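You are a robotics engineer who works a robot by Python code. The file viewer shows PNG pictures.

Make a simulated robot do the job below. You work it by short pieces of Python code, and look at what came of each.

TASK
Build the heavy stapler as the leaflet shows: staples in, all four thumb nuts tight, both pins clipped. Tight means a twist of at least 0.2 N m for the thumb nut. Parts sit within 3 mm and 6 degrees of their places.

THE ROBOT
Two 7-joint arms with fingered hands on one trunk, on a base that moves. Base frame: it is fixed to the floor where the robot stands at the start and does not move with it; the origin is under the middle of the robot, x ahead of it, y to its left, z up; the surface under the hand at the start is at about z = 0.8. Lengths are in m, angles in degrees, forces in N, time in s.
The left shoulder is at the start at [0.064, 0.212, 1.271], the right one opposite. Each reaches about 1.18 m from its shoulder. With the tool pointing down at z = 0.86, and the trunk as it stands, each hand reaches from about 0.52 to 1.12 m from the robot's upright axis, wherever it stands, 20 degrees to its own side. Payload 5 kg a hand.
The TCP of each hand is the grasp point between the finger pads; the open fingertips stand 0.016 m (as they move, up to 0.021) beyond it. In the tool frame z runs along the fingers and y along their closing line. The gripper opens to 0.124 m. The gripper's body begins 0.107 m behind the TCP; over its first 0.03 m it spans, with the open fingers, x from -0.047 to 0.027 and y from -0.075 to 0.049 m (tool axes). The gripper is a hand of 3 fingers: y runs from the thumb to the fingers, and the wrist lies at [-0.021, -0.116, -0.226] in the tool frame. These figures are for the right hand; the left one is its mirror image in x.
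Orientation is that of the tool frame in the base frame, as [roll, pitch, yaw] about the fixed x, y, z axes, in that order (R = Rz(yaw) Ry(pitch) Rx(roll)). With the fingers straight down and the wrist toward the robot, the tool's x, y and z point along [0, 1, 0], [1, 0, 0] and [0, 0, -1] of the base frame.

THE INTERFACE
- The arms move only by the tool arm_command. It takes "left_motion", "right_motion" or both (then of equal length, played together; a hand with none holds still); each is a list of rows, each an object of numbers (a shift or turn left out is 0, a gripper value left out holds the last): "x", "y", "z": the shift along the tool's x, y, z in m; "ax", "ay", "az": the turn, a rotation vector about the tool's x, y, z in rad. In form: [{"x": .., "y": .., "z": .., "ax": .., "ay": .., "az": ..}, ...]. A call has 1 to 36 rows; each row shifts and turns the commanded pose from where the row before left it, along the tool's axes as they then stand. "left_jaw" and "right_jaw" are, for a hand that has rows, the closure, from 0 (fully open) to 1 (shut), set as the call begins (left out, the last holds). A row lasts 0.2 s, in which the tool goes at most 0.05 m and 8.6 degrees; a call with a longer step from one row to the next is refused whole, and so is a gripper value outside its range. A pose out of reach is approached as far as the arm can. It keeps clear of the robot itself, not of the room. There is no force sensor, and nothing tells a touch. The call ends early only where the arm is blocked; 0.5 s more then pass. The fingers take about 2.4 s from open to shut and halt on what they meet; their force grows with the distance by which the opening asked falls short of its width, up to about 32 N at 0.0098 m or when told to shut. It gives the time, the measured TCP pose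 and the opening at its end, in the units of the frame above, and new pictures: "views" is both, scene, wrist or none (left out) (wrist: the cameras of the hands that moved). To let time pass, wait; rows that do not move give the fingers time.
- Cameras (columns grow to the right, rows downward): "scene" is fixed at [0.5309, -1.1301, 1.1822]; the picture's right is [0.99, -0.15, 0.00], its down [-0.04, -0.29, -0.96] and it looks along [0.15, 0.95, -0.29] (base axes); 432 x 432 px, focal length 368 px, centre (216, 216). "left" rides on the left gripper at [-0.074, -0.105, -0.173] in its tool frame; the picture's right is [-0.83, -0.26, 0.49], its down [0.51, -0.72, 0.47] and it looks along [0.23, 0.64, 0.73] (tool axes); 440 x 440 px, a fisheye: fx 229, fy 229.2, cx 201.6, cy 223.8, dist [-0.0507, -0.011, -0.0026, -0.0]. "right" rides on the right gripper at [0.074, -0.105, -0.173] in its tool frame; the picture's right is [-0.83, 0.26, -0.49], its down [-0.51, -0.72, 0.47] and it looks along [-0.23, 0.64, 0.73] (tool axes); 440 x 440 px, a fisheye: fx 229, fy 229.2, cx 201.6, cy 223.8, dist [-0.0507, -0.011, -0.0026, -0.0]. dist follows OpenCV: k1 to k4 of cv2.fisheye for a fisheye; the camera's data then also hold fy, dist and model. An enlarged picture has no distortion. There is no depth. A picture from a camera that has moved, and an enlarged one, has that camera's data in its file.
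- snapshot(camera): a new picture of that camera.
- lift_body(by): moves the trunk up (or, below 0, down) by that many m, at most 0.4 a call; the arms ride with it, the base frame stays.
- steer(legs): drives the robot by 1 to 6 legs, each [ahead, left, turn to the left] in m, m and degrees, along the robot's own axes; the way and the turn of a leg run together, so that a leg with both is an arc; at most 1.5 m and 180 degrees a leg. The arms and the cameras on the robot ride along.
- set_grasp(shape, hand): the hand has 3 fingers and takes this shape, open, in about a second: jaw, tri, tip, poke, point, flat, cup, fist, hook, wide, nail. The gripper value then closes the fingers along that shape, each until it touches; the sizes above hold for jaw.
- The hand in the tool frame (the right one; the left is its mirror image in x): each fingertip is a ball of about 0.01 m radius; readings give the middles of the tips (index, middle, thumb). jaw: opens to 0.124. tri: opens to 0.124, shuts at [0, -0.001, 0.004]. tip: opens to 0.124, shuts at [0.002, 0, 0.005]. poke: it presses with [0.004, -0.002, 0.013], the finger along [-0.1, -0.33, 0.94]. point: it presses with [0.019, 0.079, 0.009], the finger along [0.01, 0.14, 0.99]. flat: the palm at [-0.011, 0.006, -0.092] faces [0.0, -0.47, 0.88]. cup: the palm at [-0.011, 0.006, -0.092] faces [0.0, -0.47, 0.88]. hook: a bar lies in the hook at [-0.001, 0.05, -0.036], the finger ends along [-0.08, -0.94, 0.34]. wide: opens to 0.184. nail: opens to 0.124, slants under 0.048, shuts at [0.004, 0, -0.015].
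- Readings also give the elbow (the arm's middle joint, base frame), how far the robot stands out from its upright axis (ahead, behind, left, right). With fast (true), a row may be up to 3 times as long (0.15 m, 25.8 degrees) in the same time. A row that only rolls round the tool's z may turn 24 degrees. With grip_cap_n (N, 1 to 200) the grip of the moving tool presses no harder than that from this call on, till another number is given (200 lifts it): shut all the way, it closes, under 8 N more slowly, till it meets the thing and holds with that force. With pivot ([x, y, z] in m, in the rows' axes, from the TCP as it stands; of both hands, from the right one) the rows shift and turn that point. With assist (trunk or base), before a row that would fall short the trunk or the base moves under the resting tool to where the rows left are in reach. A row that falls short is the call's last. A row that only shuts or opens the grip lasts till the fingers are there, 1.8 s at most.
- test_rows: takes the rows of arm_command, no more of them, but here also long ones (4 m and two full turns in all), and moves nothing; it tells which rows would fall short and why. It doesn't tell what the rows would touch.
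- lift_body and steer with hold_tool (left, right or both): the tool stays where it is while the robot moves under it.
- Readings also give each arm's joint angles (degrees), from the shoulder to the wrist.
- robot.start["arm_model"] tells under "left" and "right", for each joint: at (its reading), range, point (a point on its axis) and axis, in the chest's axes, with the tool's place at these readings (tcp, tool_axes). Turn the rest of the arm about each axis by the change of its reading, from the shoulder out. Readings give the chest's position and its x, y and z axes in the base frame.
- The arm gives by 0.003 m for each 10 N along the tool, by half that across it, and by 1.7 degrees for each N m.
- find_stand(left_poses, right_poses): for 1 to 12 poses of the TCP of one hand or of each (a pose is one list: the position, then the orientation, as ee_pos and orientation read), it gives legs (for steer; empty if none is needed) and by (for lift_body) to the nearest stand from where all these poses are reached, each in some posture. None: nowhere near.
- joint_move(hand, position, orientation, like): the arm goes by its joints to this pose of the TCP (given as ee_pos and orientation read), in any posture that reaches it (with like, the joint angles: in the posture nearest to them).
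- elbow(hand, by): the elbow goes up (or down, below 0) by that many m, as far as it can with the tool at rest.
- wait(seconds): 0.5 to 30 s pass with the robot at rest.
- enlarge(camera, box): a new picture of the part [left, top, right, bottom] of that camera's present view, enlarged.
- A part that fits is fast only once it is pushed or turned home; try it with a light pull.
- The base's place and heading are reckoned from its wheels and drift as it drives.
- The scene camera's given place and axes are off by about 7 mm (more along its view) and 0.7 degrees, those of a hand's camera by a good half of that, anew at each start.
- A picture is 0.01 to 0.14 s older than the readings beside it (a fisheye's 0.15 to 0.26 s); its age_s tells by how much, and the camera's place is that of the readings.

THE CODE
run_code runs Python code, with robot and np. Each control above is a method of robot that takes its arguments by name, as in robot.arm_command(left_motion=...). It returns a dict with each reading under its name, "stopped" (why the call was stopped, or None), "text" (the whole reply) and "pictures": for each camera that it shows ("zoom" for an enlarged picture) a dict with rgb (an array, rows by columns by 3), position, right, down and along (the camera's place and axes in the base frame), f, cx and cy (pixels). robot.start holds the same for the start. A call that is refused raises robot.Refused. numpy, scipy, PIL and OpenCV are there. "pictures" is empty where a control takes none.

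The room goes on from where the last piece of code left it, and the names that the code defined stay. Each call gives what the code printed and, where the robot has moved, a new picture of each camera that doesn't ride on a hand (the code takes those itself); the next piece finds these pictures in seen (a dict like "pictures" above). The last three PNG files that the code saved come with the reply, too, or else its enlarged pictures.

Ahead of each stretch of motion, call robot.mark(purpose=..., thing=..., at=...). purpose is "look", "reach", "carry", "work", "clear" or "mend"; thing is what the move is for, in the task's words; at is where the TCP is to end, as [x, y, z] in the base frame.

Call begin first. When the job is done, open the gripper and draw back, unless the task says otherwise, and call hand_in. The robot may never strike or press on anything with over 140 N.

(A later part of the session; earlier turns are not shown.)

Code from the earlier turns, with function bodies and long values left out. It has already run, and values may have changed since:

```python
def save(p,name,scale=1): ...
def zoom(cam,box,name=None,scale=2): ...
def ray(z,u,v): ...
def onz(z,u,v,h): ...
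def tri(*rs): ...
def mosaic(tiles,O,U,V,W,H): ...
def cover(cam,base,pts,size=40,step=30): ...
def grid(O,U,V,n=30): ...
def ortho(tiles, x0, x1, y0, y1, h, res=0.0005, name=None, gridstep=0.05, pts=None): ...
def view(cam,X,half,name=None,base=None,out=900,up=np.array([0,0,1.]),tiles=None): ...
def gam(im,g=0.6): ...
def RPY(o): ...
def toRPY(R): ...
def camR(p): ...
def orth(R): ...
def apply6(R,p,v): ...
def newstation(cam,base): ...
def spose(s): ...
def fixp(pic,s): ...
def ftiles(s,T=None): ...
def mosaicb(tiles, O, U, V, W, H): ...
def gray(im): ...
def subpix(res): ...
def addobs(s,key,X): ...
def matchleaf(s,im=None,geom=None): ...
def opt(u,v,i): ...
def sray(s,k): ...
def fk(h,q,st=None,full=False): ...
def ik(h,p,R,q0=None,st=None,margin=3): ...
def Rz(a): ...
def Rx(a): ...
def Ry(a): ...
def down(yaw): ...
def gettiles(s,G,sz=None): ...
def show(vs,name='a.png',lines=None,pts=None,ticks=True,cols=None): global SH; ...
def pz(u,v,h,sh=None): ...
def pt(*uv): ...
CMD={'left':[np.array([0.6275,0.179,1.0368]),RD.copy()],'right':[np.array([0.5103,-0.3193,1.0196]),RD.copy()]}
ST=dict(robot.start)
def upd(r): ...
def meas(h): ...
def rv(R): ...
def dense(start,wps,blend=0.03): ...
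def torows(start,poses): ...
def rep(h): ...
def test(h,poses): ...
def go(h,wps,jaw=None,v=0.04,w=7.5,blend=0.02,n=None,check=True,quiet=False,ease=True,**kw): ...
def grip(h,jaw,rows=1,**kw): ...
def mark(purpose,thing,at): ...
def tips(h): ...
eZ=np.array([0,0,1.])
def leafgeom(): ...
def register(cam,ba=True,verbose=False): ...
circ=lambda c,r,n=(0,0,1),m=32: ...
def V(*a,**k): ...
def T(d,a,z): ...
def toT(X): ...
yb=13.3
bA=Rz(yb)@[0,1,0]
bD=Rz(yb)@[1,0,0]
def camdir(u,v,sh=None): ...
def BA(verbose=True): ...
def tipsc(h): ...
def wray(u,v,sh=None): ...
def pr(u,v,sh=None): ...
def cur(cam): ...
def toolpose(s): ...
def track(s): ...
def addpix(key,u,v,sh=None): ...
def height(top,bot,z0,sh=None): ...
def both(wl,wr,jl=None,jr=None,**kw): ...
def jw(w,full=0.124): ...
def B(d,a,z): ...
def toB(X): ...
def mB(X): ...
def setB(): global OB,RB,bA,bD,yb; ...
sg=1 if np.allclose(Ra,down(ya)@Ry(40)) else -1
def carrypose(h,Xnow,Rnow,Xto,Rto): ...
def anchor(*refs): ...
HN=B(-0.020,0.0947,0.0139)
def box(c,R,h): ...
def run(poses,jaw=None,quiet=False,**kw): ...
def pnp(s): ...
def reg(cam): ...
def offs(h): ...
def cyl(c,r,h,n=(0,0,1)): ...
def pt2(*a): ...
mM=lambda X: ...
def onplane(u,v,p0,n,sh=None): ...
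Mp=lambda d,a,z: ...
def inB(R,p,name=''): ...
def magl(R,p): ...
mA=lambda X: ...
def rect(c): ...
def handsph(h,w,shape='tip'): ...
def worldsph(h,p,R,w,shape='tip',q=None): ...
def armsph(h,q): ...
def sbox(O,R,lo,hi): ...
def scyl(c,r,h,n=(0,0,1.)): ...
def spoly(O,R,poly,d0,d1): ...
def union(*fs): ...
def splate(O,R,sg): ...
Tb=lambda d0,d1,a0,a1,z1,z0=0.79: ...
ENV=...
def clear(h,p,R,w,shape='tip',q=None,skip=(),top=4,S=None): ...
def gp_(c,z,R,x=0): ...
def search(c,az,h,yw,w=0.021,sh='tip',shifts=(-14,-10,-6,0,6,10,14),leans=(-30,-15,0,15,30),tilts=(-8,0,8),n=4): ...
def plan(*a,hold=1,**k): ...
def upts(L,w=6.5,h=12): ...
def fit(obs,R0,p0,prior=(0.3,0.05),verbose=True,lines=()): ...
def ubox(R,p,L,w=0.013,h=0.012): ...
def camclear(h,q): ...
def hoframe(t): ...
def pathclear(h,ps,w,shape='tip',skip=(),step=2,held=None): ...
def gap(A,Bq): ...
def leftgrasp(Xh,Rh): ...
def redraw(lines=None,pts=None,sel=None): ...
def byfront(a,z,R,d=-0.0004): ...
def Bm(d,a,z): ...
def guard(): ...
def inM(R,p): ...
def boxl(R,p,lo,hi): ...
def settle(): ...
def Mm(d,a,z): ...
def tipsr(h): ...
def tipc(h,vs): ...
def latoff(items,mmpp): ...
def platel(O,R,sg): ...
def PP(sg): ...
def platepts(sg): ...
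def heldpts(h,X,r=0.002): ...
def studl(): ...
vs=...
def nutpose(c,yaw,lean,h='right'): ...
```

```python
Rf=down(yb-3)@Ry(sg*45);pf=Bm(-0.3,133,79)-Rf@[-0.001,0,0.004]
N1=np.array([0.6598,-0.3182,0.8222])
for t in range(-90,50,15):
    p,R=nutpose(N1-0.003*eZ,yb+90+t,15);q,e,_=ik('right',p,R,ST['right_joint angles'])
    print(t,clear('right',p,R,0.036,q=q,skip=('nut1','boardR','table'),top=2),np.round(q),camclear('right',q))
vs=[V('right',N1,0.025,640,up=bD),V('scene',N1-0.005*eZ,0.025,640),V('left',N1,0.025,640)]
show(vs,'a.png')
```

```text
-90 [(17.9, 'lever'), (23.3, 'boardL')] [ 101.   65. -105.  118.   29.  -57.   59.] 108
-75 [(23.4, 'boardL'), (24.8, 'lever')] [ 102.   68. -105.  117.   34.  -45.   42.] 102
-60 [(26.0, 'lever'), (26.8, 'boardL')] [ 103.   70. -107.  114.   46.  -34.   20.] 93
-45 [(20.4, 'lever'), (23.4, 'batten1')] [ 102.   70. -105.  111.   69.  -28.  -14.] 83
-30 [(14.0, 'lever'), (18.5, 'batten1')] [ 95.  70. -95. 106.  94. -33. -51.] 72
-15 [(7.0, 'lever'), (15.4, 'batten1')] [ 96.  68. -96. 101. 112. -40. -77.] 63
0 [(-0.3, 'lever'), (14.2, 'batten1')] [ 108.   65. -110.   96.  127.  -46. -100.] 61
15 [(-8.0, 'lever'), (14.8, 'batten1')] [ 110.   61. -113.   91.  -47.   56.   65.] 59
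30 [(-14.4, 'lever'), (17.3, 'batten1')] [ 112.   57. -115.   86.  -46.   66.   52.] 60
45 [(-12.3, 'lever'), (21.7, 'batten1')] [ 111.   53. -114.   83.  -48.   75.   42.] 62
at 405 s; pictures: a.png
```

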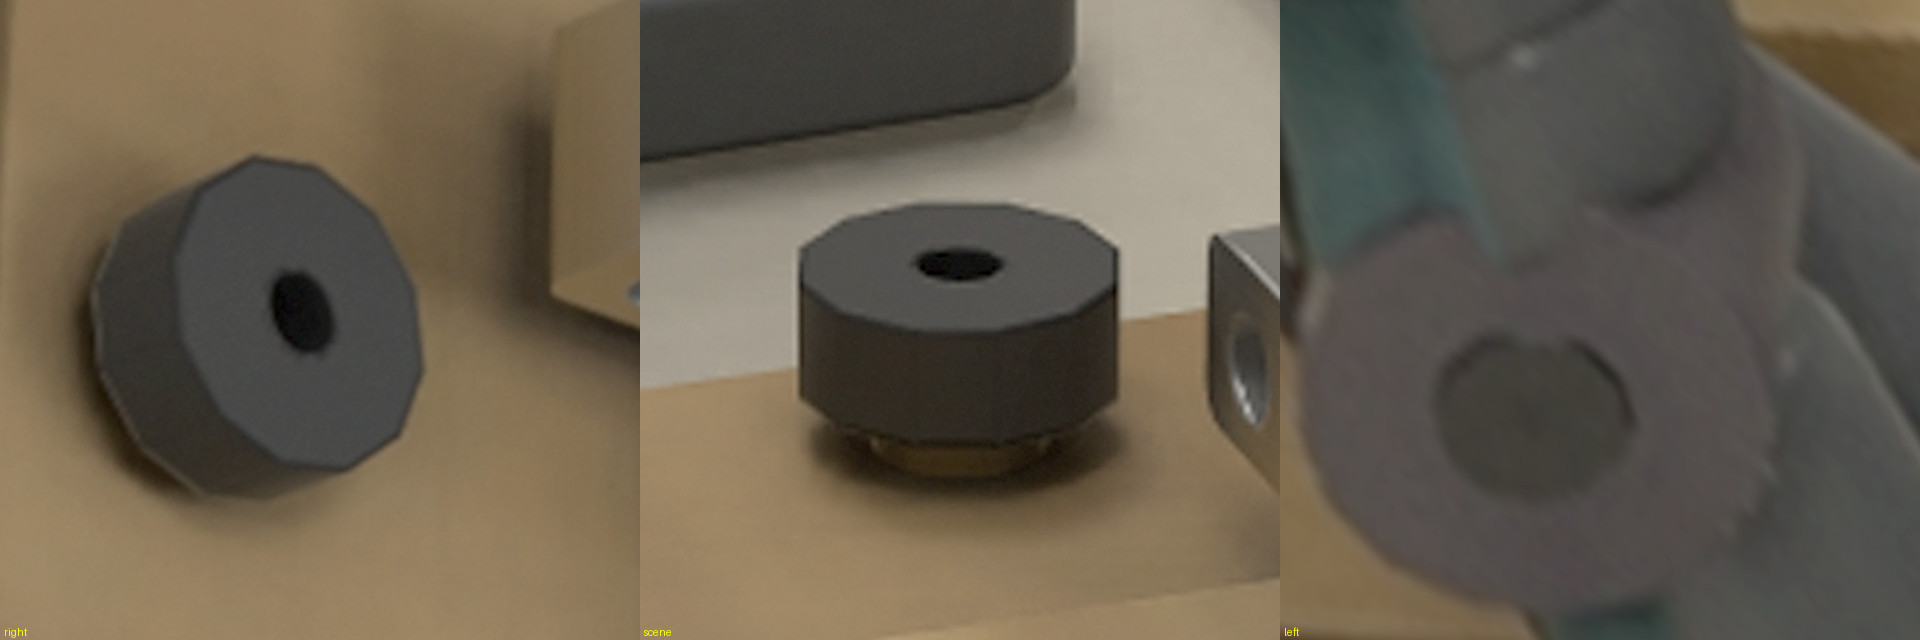

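```python
X,e=pt((302,311),(959,264));print(X,e);N1=X
pN,RN=nutpose(N1-0.0028*eZ,80,15)
p=CMD['right'][0]
mark('reach','thumb nut',pN)
upd(robot.set_grasp(shape='tip',hand='right'))
wr=[(p+[0.03,-0.10,0.0],down(55)),(pN+0.055*eZ,RN),(pN+0.025*eZ,None,0.015)]
wl=[(pf-Rf[:,2]*0.07,Rf),(pf-Rf[:,2]*0.015,None,0.02),(pf,None,0.008)]
pr_=plan('right',wr);pl=plan('left',wl,n=len(pr_)-1)
A=pathclear('left',pl,0.046);Bq=pathclear('right',pr_,0.06);print(min(gap(a,b) for a,b in zip(A,Bq)))
assert test('left',pl) and test('right',pr_)
run({'left':pl,'right':pr_},{'left':jw(0.048),'right':jw(0.036)},grip_cap_n=12)
settle();reg('right');reg('left')
tl=tipsr('left');tr=tipsr('right');print([mB(t) for t in tl[[0,2]]],(tr[0]+tr[2])/2-N1)
vs=[V('left',Bm(0,135,78),0.04,640),V('scene',Bm(0,135,78),0.04,640),V('right',Bm(0,135,78),0.04,640),V('right',N1+0.01*eZ,0.04,640),V('scene',N1+0.01*eZ,0.04,640),V('left',N1+0.01*eZ,0.04,640)]
show(vs,'a.png',pts=np.r_[tl[[0,2]],tr[[0,2]],[N1]])
```

```text
[ 0.66   -0.3168  0.8214] [0.0001, 0.0001]
left 15 rows; ik err 0.0 end q [ 54.  49. -60. 134.  14. -57. 105.] cam 117 [('plateB', (5.0, 14)), ('plateA', (6.8, 10)), ('driver', (12.2, 14)), ('table', (133.7, 0))]
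right 15 rows; ik err 0.0 end q [ 81.  70. -74. 106.  98. -44. -61.] cam 61 [('lever', (16.3, 14)), ('nut1', (23.0, 14)), ('batten1', (23.2, 14)), ('plateB', (25.4, 12))]
0.17379588316704553
left t=410.7 cmd [ 0.5614 -0.0063  0.8994] meas-cmd mm [-0.4  1.   1.6] deg [ 0.28  0.12 -0.34] w 0.0471 q [83.1, 53.7, -91.5, 134.3, 7.7, -53.4, 127.6]
right t=410.7 cmd [ 0.6599 -0.3168  0.848 ] meas-cmd mm [-1.   1.2  0. ] deg [ 0.11  0.08 -0.37] w 0.0355 q [116.3, 68.5, -117.9, 105.9, 111.5, -30.5, -66.2]
right leaf pts 42 true-cmd mm [-1.   0.2  0.3] deg [ 0.16  0.01 -0.29]
left leaf pts 115 true-cmd mm [-0.3  0.2  1.1] deg [ 0.27  0.09 -0.38]
[array([ 33.6, 131.9,  78.6]), array([-35.3, 136.1,  78.5])] [-0.0003 -0.0007  0.0222]
at 411 s; pictures: scene, a.png
```

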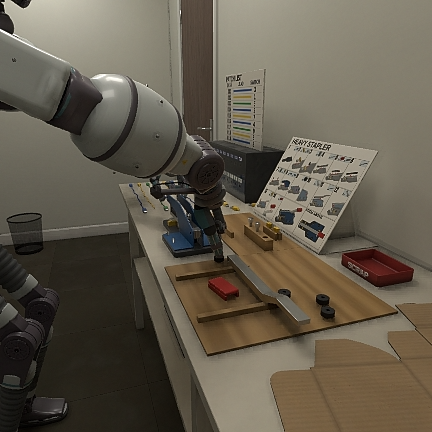

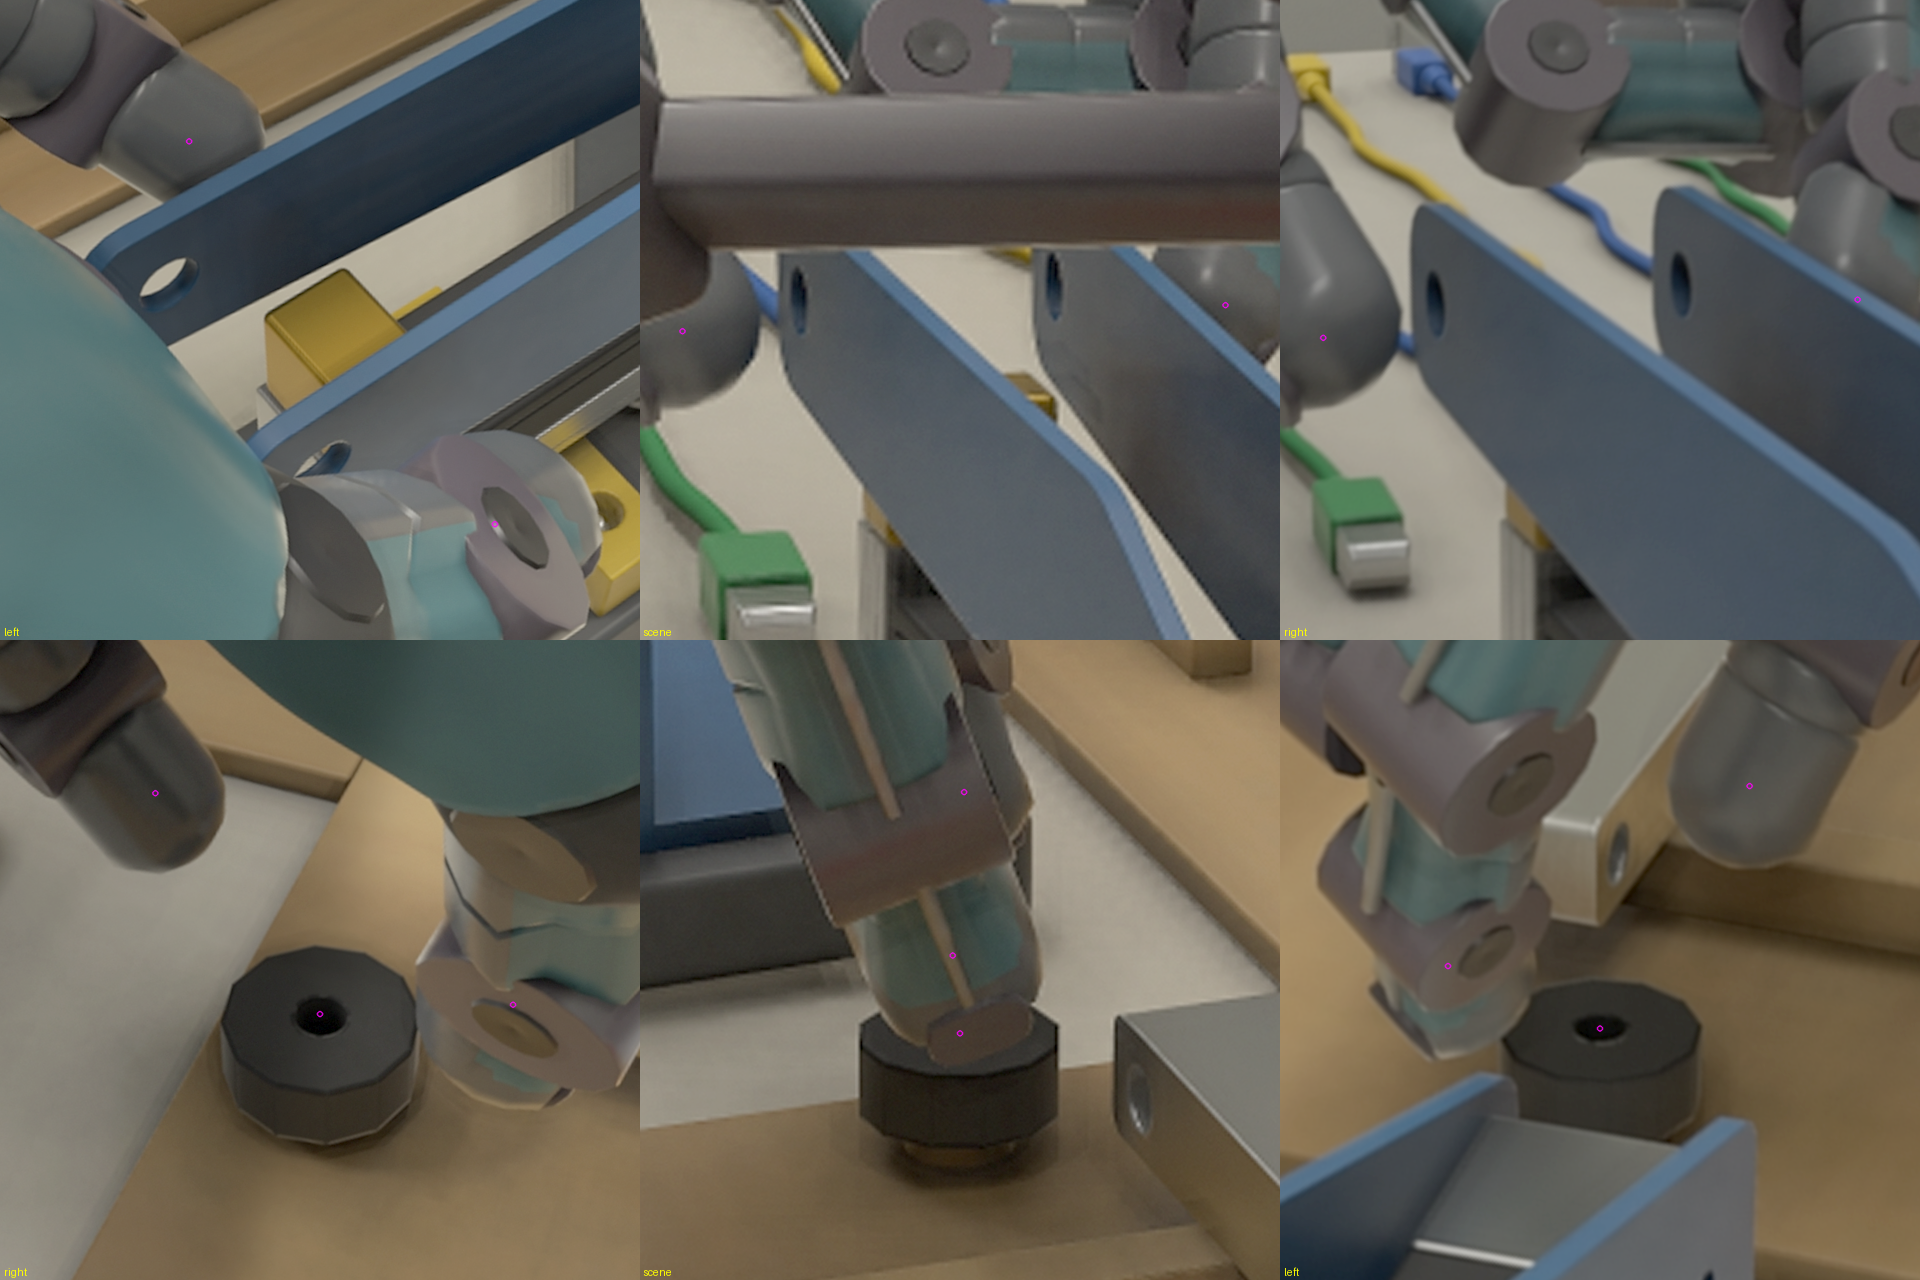

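```python
g=CMD['right'][0]+[0.0003,0.0007,-0.0248]
pr_=plan('right',[(g+0.01*eZ,None,0.01),(g,None,0.005)],blend=0)
run({'left':[tuple(CMD['left'])],'right':pr_},{'left':jw(0.0315)},grip_cap_n=8)
grip('right',1,grip_cap_n=6)
print(ST['left_fingertips'],ST['right_fingertips'])
mark('carry','thumb nut',g+0.03*eZ)
go('right',[(g+0.03*eZ,None)],v=0.01)
settle();reg('right');reg('left')
tl=tipsr('left');tr=tipsr('right');print([mB(t) for t in tl[[0,2]]],ST['right_fingertips'])
X=N1+0.027*eZ
vs=[V('left',Bm(0,135,78),0.03,640),V('scene',Bm(0,135,78),0.03,640),V('right',Bm(0,135,78),0.03,640),V('right',X,0.03,640),V('scene',X,0.03,640),V('left',X,0.03,640)]
show(vs,'a.png')
```

```text
left t=412.9 cmd [ 0.5614 -0.0063  0.8994] meas-cmd mm [-0.4 -0.4  0.1] deg [ 0.28  0.12 -0.34] w 0.0292 q [82.7, 53.7, -91.6, 134.0, 7.3, -53.2, 127.7]
right t=412.9 cmd [ 0.6602 -0.3161  0.8232] meas-cmd mm [0.5 0.8 0.9] deg [ 0.02  0.1  -0.3 ] w 0.0355 q [114.0, 67.0, -118.6, 104.2, 112.4, -28.1, -68.0]
right t=414.5 cmd [ 0.6602 -0.3161  0.8232] meas-cmd mm [0.4 0.9 0.8] deg [ 0.02  0.1  -0.3 ] w 0.019 q [114.0, 67.0, -118.6, 104.2, 112.4, -28.1, -68.1]
[[-0.0008, 0.0255, 0.0066], [0.013, -0.0036, -0.0567], [0.0002, -0.0272, 0.0038]] [[0.0018, 0.0182, 0.0041], [-0.0129, -0.0038, -0.0635], [-0.0016, -0.0229, 0.0026]]
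right t=415.7 cmd [ 0.6602 -0.3161  0.8532] meas-cmd mm [-1.2  0.6 -1.1] deg [ 0.11  0.08 -0.37] w 0.0193 q [116.1, 68.6, -117.5, 106.1, 111.0, -30.8, -65.6]
right leaf pts 42 true-cmd mm [-1.1  0.7 -1. ] deg [ 0.13  0.05 -0.27]
left leaf pts 115 true-cmd mm [-0.4  0.2  0.3] deg [ 0.28  0.11 -0.37]
[array([ 24.7, 130.1,  77.2]), array([-27.7, 135.9,  78.6])] [[0.0018, 0.0182, 0.0041], [-0.0129, -0.0038, -0.0635], [0.0002, -0.0231, 0.003]]
at 416 s; pictures: scene, a.png
```

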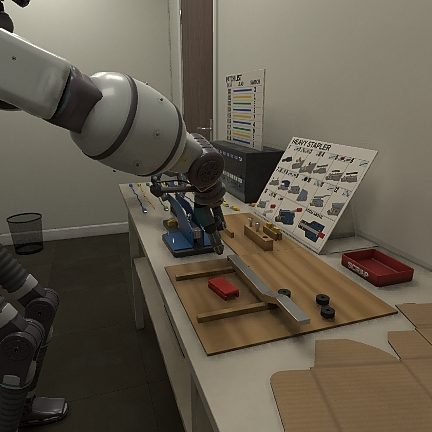

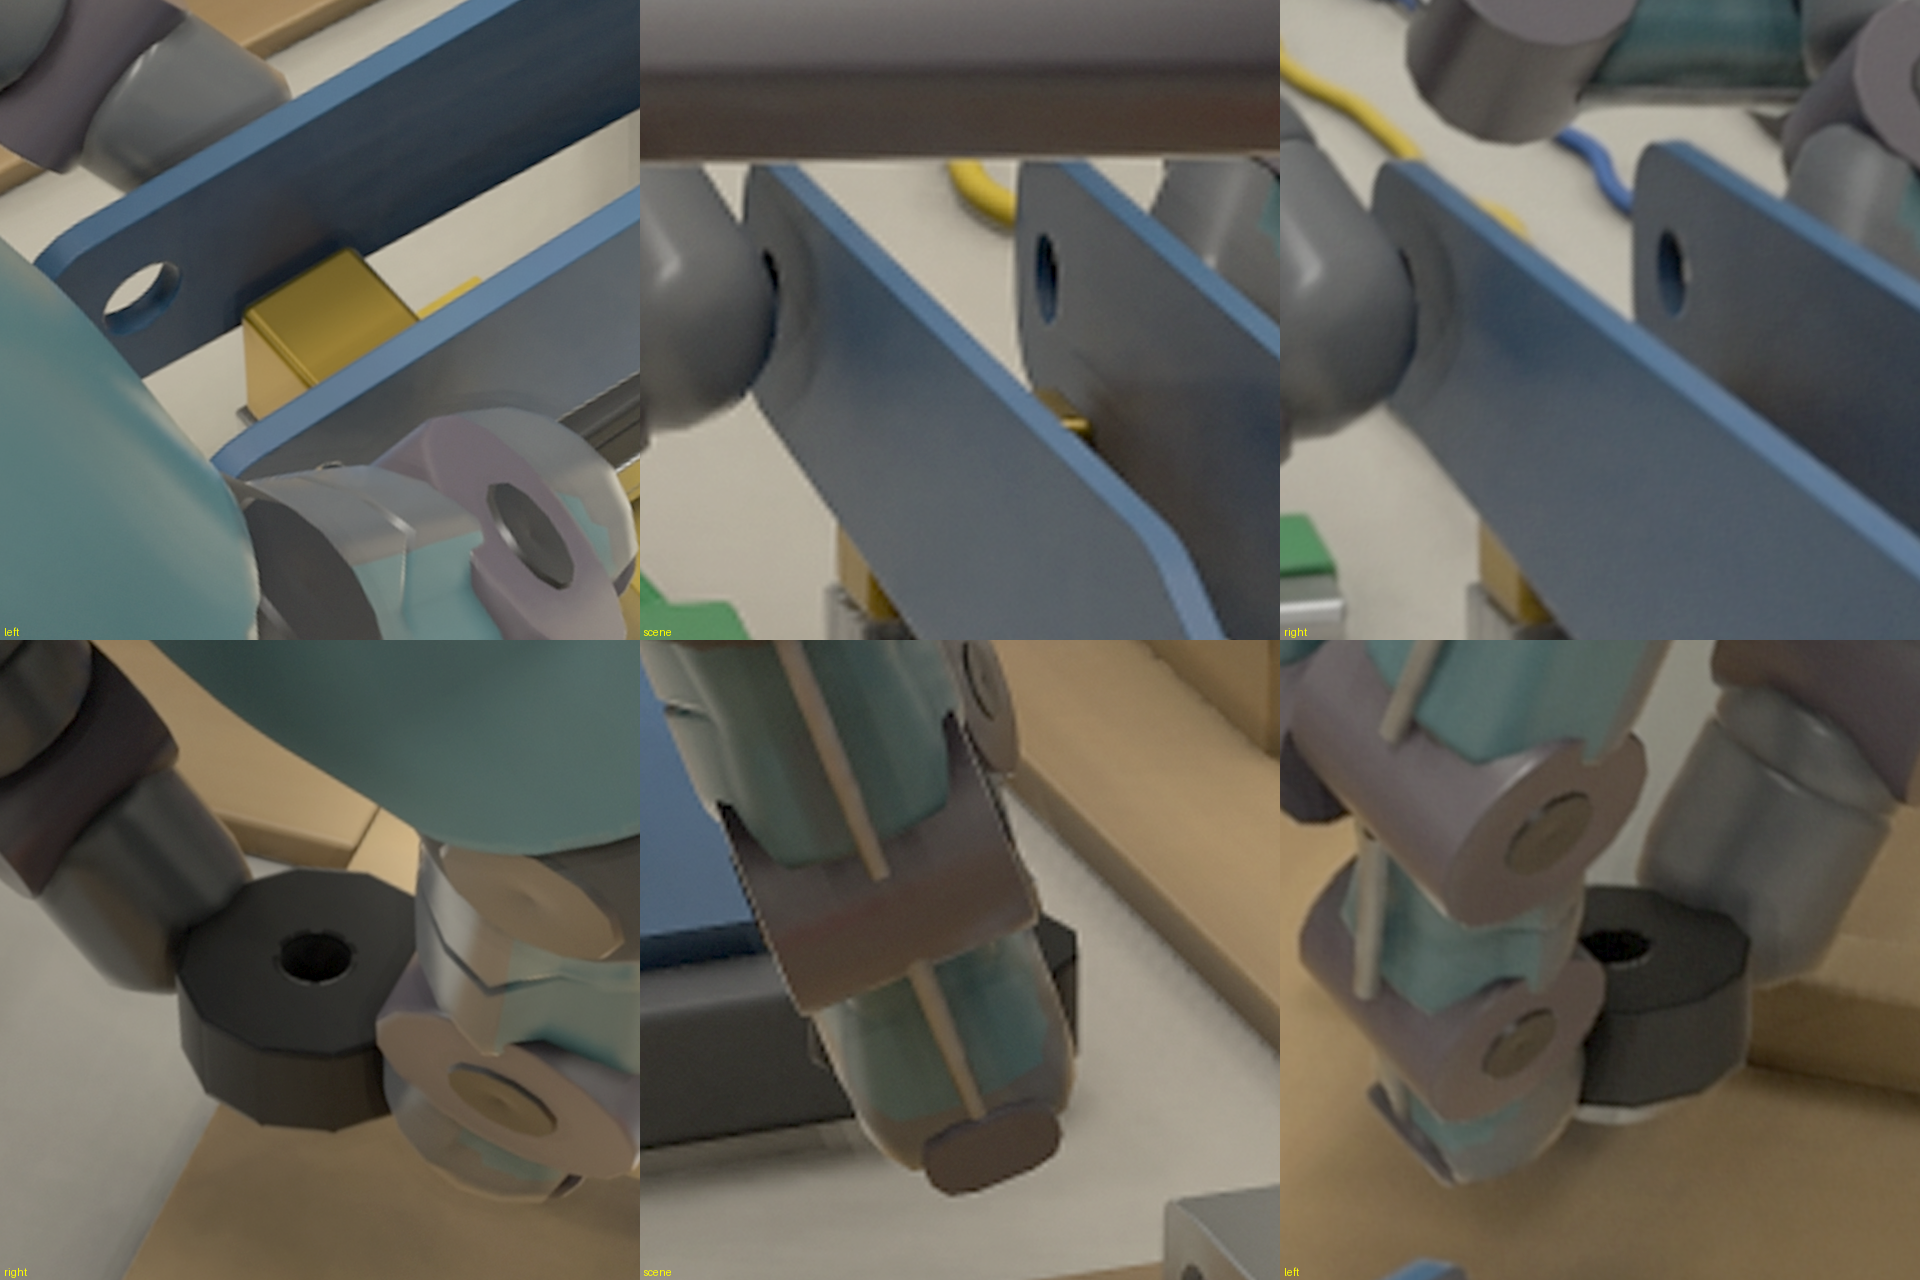

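```python
X,e=pt((142,297),(1046,276),(1672,272));print('far inner',mB(X),e)
print('near outer',mB(onplane(767,293,Bm(0,148.3,0),bA)),'far inner by scene',mB(onplane(1046,276,Bm(0,148.3,0),bA)))
Xn,e=pt((315,956),(1613,944));print(Xn,e,(Xn-CMD['right'][0])@CMD['right'][1]*1000)
def nutl(c,R=np.eye(3),ph=0):
    t=np.radians(ph+15+30*np.arange(13));r=0.0129
    return [c+np.c_[r*np.cos(t),r*np.sin(t),np.full(13,z)]@R.T for z in(0,-0.0097)]+[circ(c,0.0034,R[:,2]),circ(c-R[:,2]*0.0146,0.007,R[:,2])]
redraw(lines=nutl(Xn,ph=83),sel=[3,4,5])
```

```text
far inner [ 11.6 147.2  78.6] [0.0001, 0.0001, 0.0]
near outer [-15.4 148.3  78.3] far inner by scene [ 11.8 148.3  78.3]
[ 0.6587 -0.3171  0.8503] [0.0001, 0.0001] [ 1.9909 -1.2506  2.4388]
at 416 s; pictures: a.png
```

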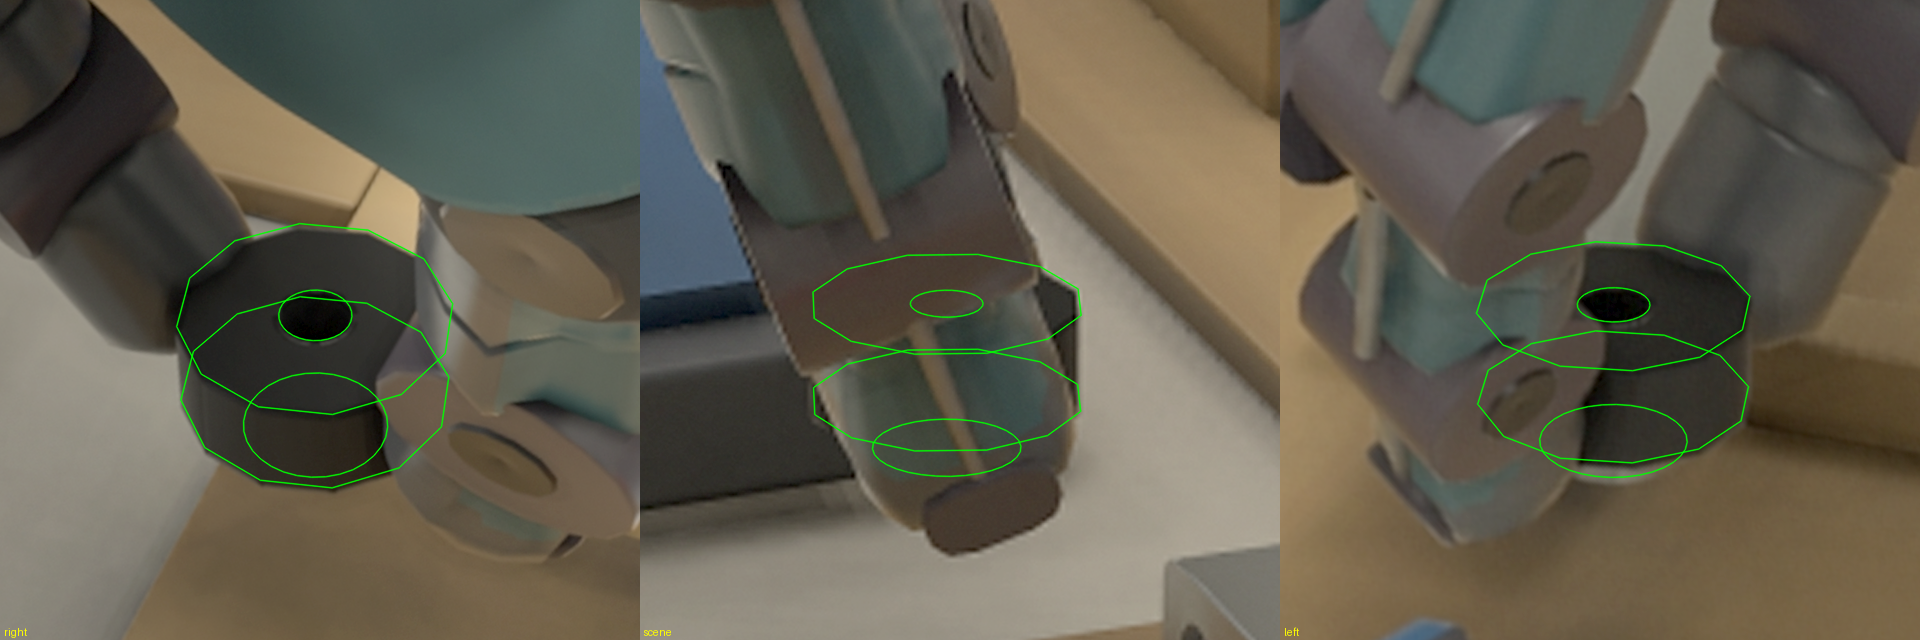

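```python
HN_=0.0146
S1=Bm(-54,-58,16)
pH,RH=carrypose('right',Xn,np.eye(3),S1+(HN_+0.003)*eZ,Rz(yb+90+35-80))
p=CMD['right'][0]
wps=[(np.r_[Bm(-35,-165,0)[:2],0.878],Rz(25)@CMD['right'][1]),(pH+0.02*eZ-0.006*bD-0.01*bA,RH),(pH,None,0.01)]
ps=plan('right',wps,v=0.03);ENV.pop('nut1')
S=pathclear('right',ps,0.02,step=1,held=heldpts('right',np.array([Xn-0.005*eZ]),0.013))
SL=worldsph('left',*meas('left'),0.03,'tip',ST['left_joint angles']);print(min(gap(SL,s) for s in S),test('right',ps))
```

```text
right 13 rows; ik err 0.0 end q [  80.   60.  -72.  109.  110.  -74. -103.] cam 34 [('base', (-0.4, 11)), ('plateA', (10.0, 11)), ('mag', (15.6, 11)), ('lever', (19.8, 0))]
0.14268638487408133 True
at 416 s; pictures: scene
```

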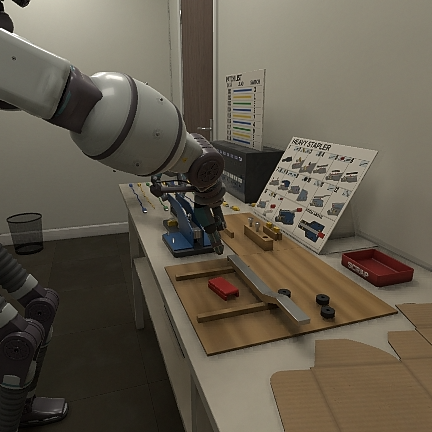

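```python
mark('carry','thumb nut',pH-0.004*eZ)
go('right',wps,v=0.03)
settle();reg('right');print(ST['right_fingertips'])
X=S1+0.006*eZ
vs=[V('right',X,0.025,640),V('scene',X,0.025,640),V('left',X,0.025,640)]
show(vs,'a.png')
```

```text
right t=419.0 cmd [ 0.5517 -0.2062  0.8547] meas-cmd mm [-0.9  2.1 -0.5] deg [ 0.14  0.   -0.04] w 0.0189 q [112.8, 59.9, -112.8, 109.8, 124.2, -58.3, -111.3]
right leaf pts 45 true-cmd mm [-2.3  1.3  0.4] deg [ 0.14  0.08 -0.25]
[[0.0016, 0.0183, 0.0059], [-0.0133, -0.0038, -0.0654], [0.0007, -0.0224, 0.0035]]
at 419 s; pictures: scene, a.png
```

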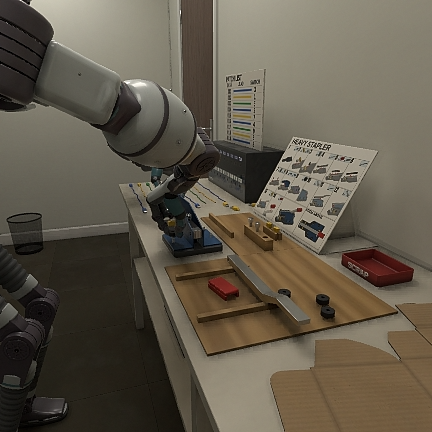

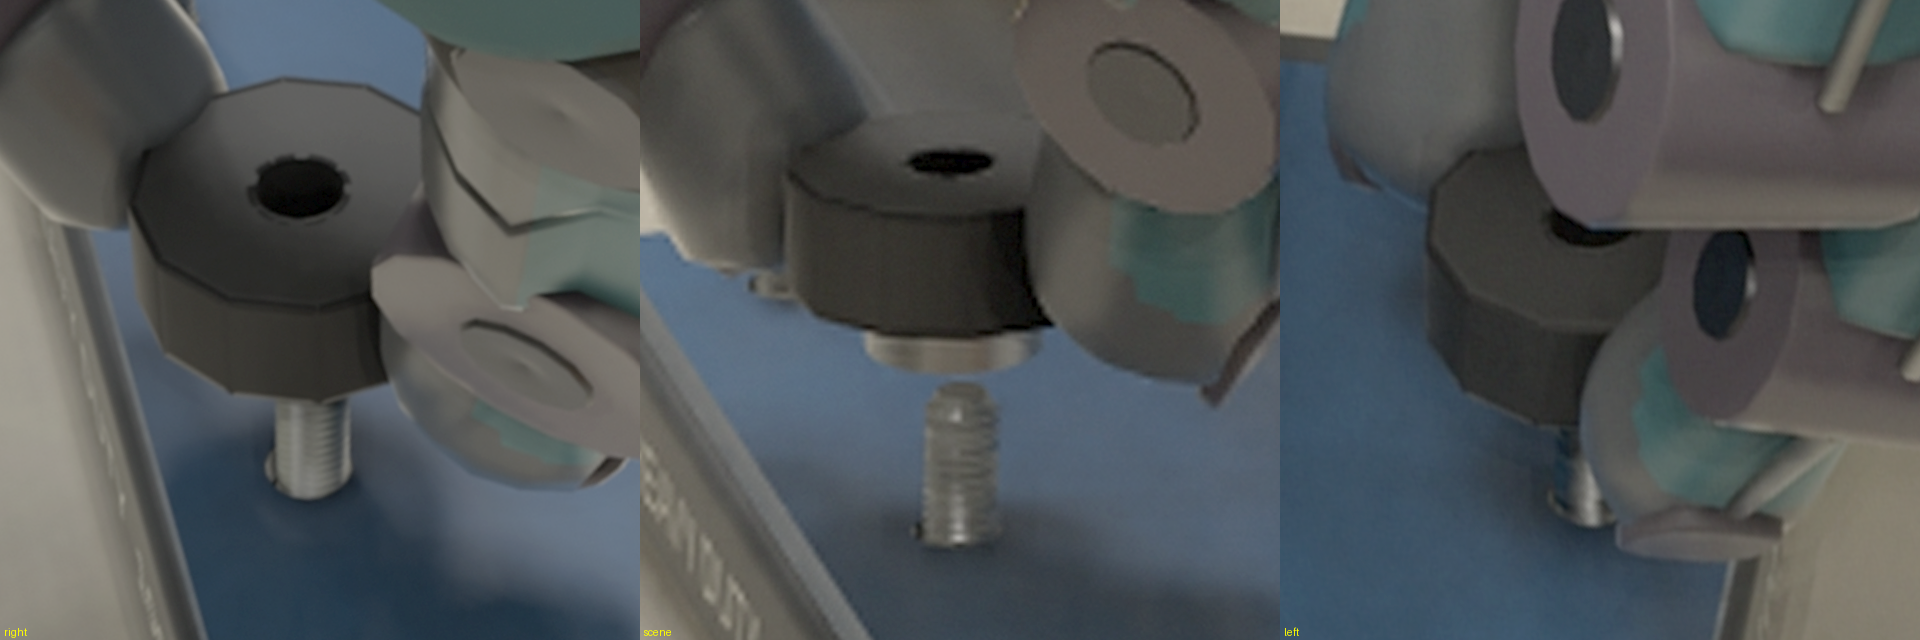

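```python
print([v['right'].round(2) for v in vs])
anchor((Bm(-54,-58,3),(311,468),(1595,497)))
Xn,e=pt((299,186),(950.5,161));print(mB(Xn),e,mB(pt((311,468),(961,532))[0]),mB(onplane(961,392,S1,bA)))
Xn,e=pt((299,186),(950.5,161),(1595,220));print(mB(Xn),e)
redraw(lines=nutl(Xn,ph=83+57)+[(circ(Bm(-54,-58,z),0.003),(255,0,0)) for z in(3,15)])
```

```text
[array([ 1.  , -0.02,  0.  ]), array([ 1.  , -0.02,  0.  ]), array([-0.92, -0.38,  0.  ])]
right shift [ 0.7 -0.7 -0.6]
left shift [-0.4 -0.1 -0.1]
[-54.7 -57.7  35.1] [0.0001, 0.0001] [-54.3 -59.5   4.8] [-53.9 -58.   16. ]
[-54.3 -55.9  34. ] [0.0004, 0.0005, 0.0002]
at 419 s; pictures: a.png
```

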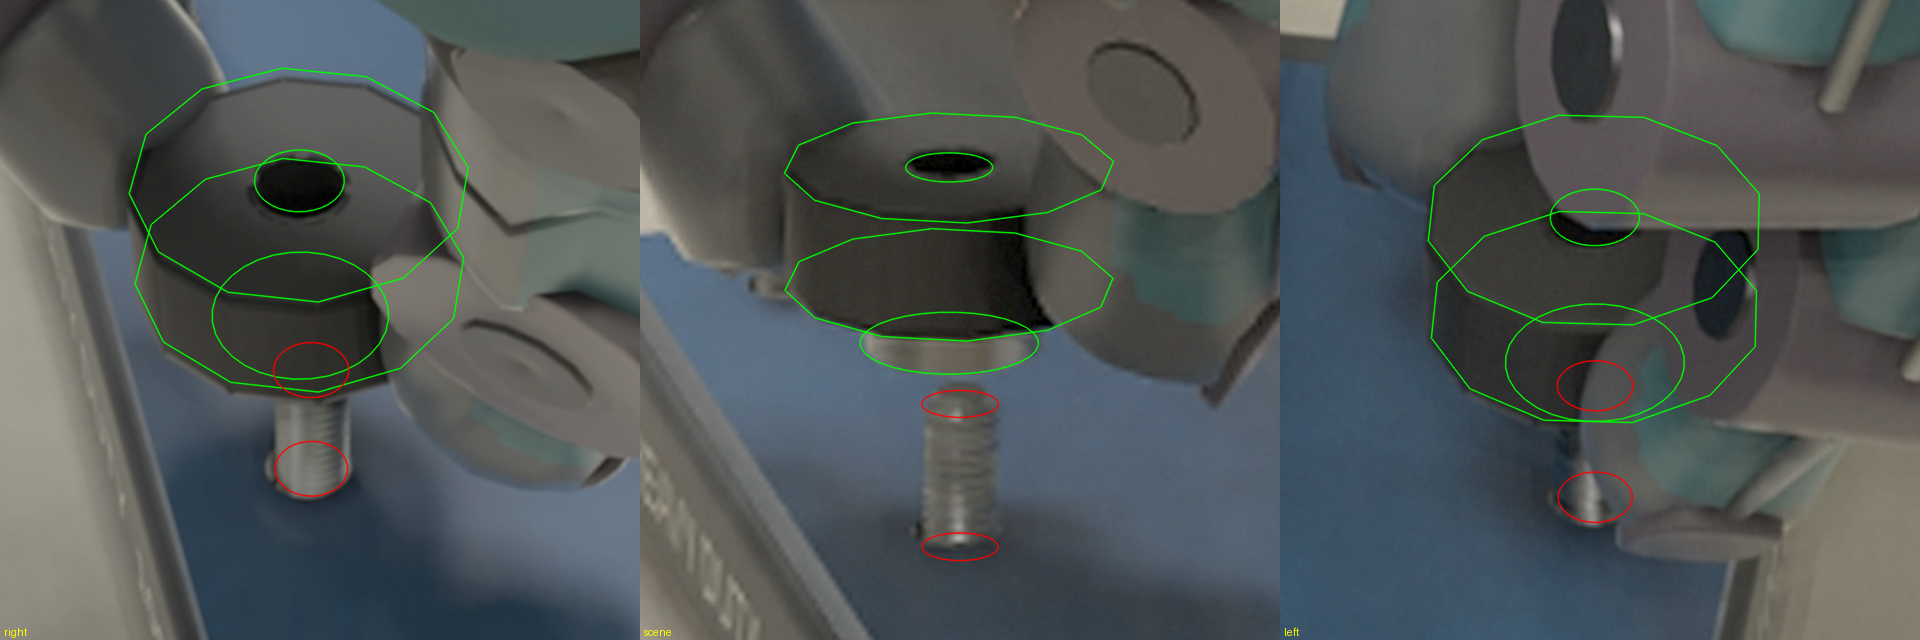

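```python
zf=mB(onplane(961,533,S1,bA))[2];print(zf)
anchor((Bm(-54,-58,zf),(311,468),(1595,497)))
Xn,e=pt((299,186),(950.5,161),(1594,219));print(mB(Xn),e)
redraw(lines=nutl(Xn,ph=83+57)+[(circ(Bm(-54,-58,z),0.003),(255,0,0)) for z in(zf,15)])
```

```text
4.2
right shift [0.  0.5 0.5]
left shift [ 0.2 -0.5  0.6]
[-54.3 -56.2  34.6] [0.0001, 0.0, 0.0001]
at 419 s; pictures: a.png
```

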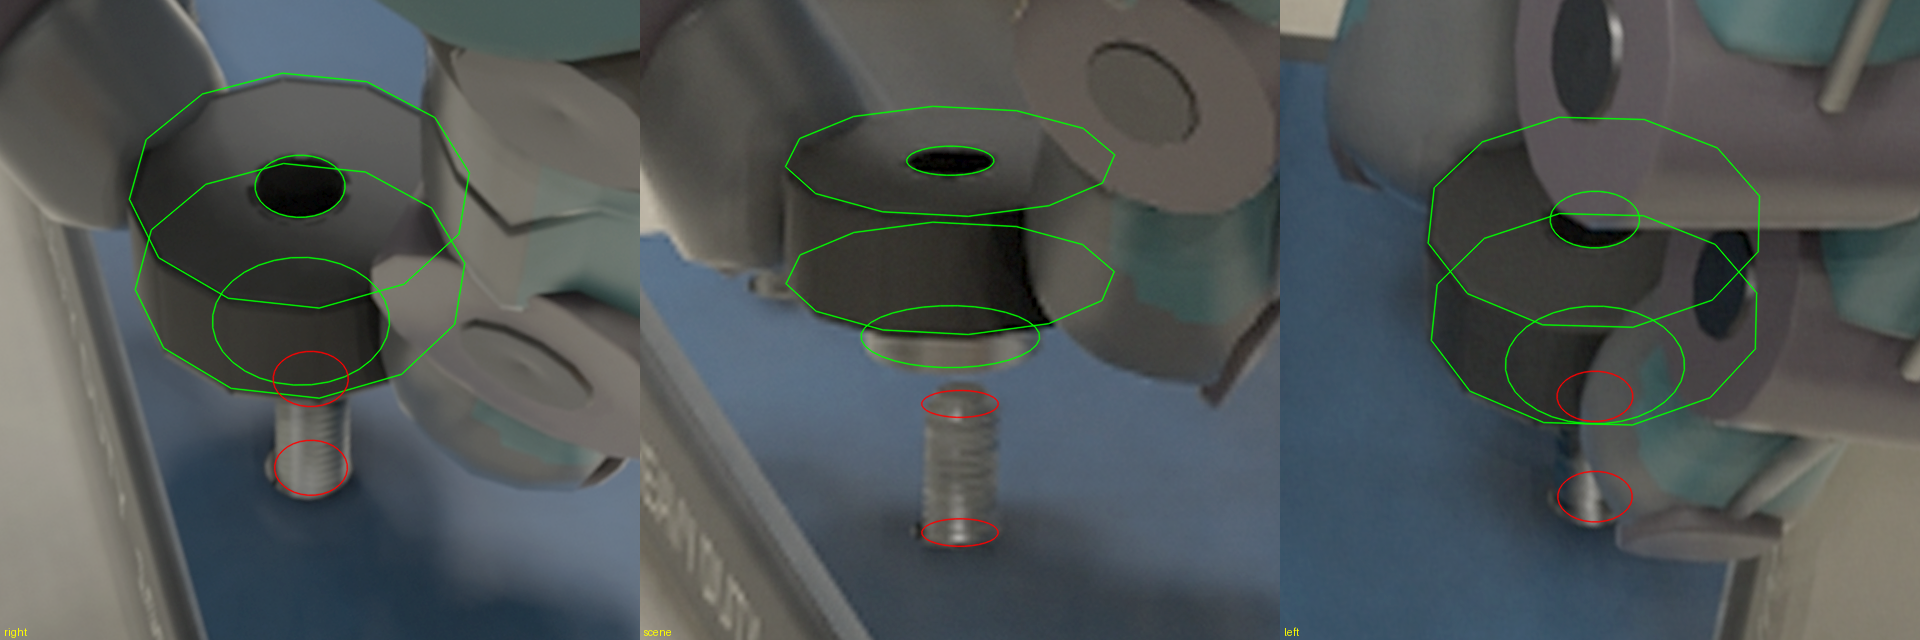

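```python
p=CMD['right'][0];p1=p+0.0002*bD-0.0014*bA-0.0005*eZ
go('right',[(p1,None,0.0015),(p1-0.006*eZ,None,0.002)],blend=0.0003)
settle();print(ST['right_fingertips'])
X=S1+0.004*eZ
vs=[V('right',X,0.025,640),V('scene',X,0.025,640),V('left',X,0.025,640)]
show(vs,'a.png',lines=nutl(Bm(-54,-58,28.1),ph=140))
```

```text
right t=420.9 cmd [ 0.5522 -0.2075  0.8482] meas-cmd mm [-1.2  1.7  0.5] deg [ 0.21 -0.06 -0.14] w 0.0162 q [112.1, 59.8, -112.7, 109.3, 124.0, -58.1, -111.8]
[[0.0016, 0.0183, 0.0059], [-0.0133, -0.0038, -0.0654], [0.0007, -0.0224, 0.0035]]
at 421 s; pictures: scene, a.png
```

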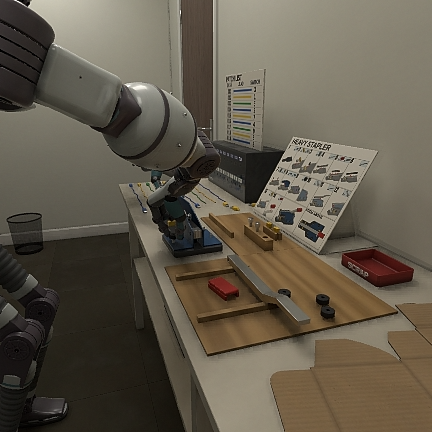

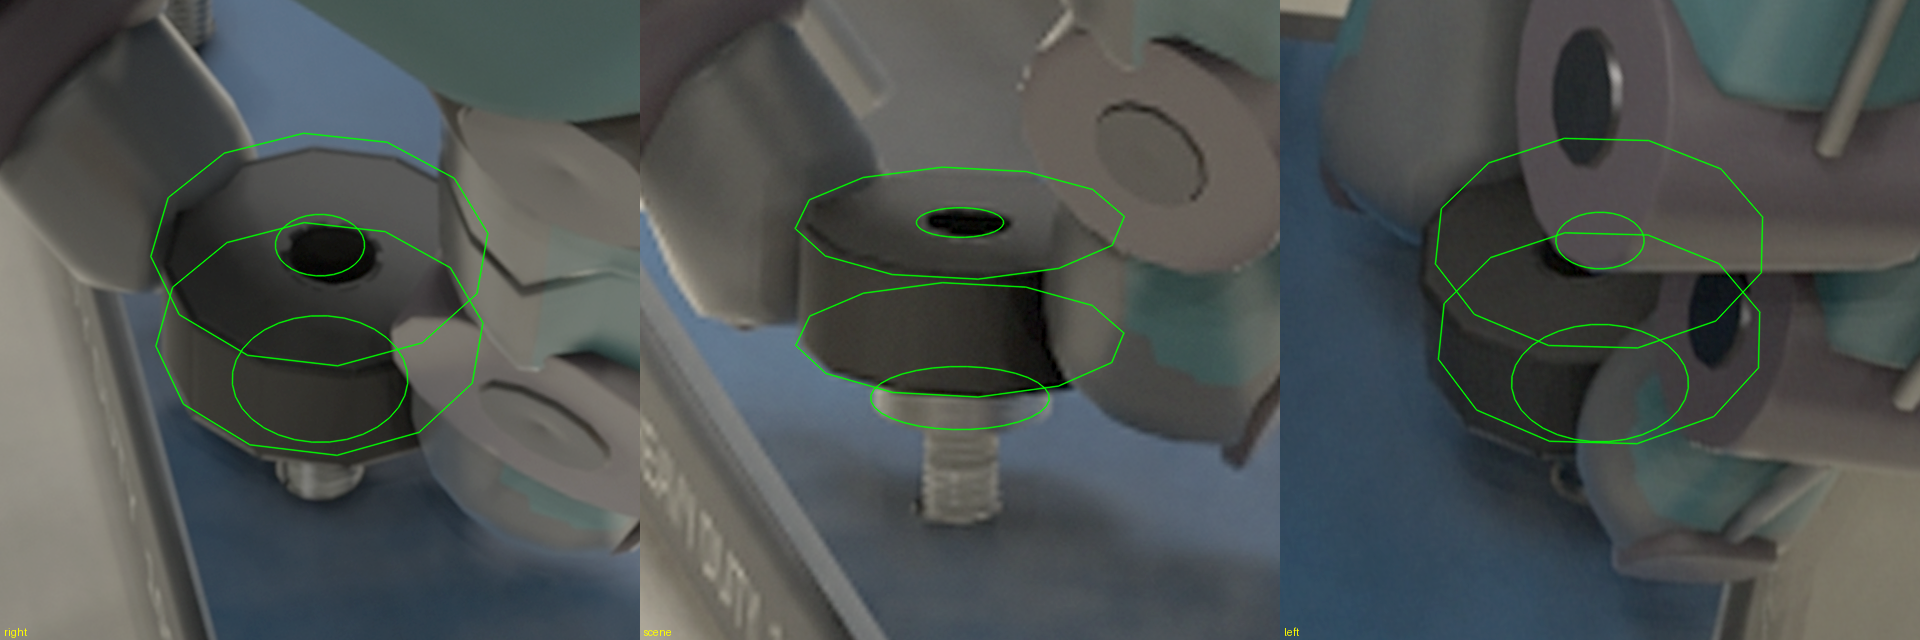

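```python
p=CMD['right'][0]
go('right',[(p-0.004*eZ,None)],v=0.002)
settle();print(ST['right_fingertips'])
vs=[V('right',X,0.025,640),V('scene',X,0.025,640),V('left',X,0.025,640)]
show(vs,'a.png',lines=nutl(Bm(-54,-58,24.1),ph=140))
```

```text
right t=422.5 cmd [ 0.5522 -0.2075  0.8442] meas-cmd mm [-1.5  2.3 -1.4] deg [ 0.21 -0.06 -0.14] w 0.0162 q [111.7, 59.7, -112.6, 109.1, 123.8, -57.9, -112.1]
[[0.0016, 0.0183, 0.0059], [-0.0133, -0.0038, -0.0654], [0.0007, -0.0224, 0.0035]]
at 423 s; pictures: scene, a.png
```

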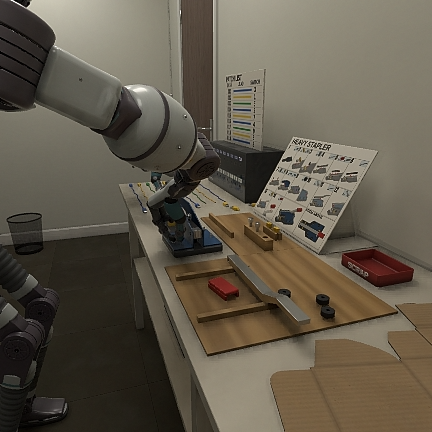

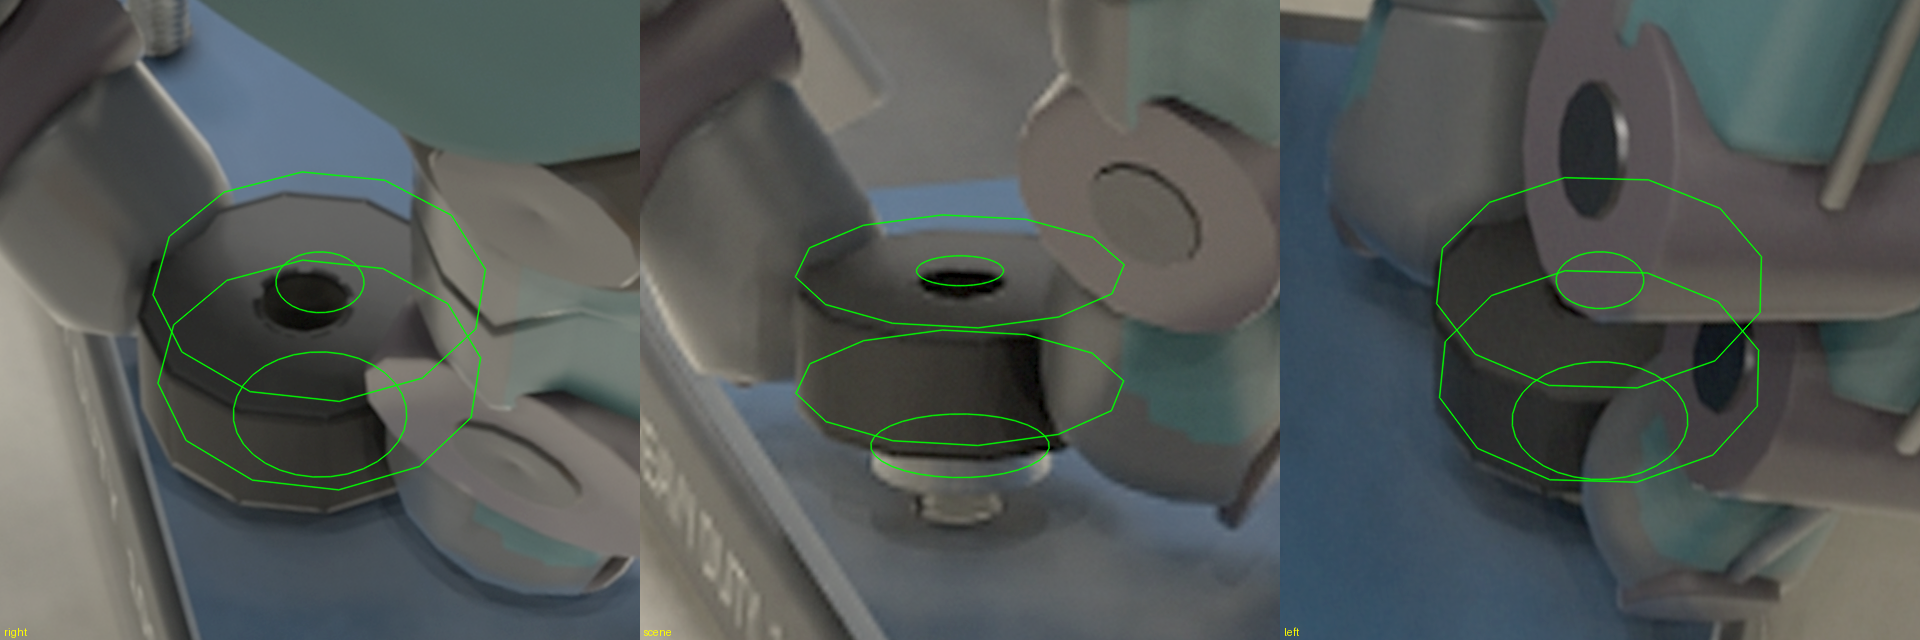

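```python
p=CMD['right'][0]
go('right',[(p-0.003*eZ,None)],v=0.0015)
settle();print(ST['right_fingertips'])
X=S1-0.002*eZ
vs=[V('right',X,0.025,640),V('scene',X,0.025,640),V('left',X,0.025,640)]
show(vs,'a.png',lines=nutl(Bm(-54,-58,20.1),ph=140))
```

```text
right t=424.5 cmd [ 0.5522 -0.2075  0.8412] meas-cmd mm [-1.7  1.1  1.3] deg [ 0.21 -0.06 -0.14] w 0.0191 q [111.5, 59.7, -112.6, 108.9, 123.8, -57.8, -112.2]
[[0.0022, 0.0183, 0.0049], [-0.0126, -0.0035, -0.0698], [-0.0018, -0.0219, 0.0039]]
at 425 s; pictures: scene, a.png
```

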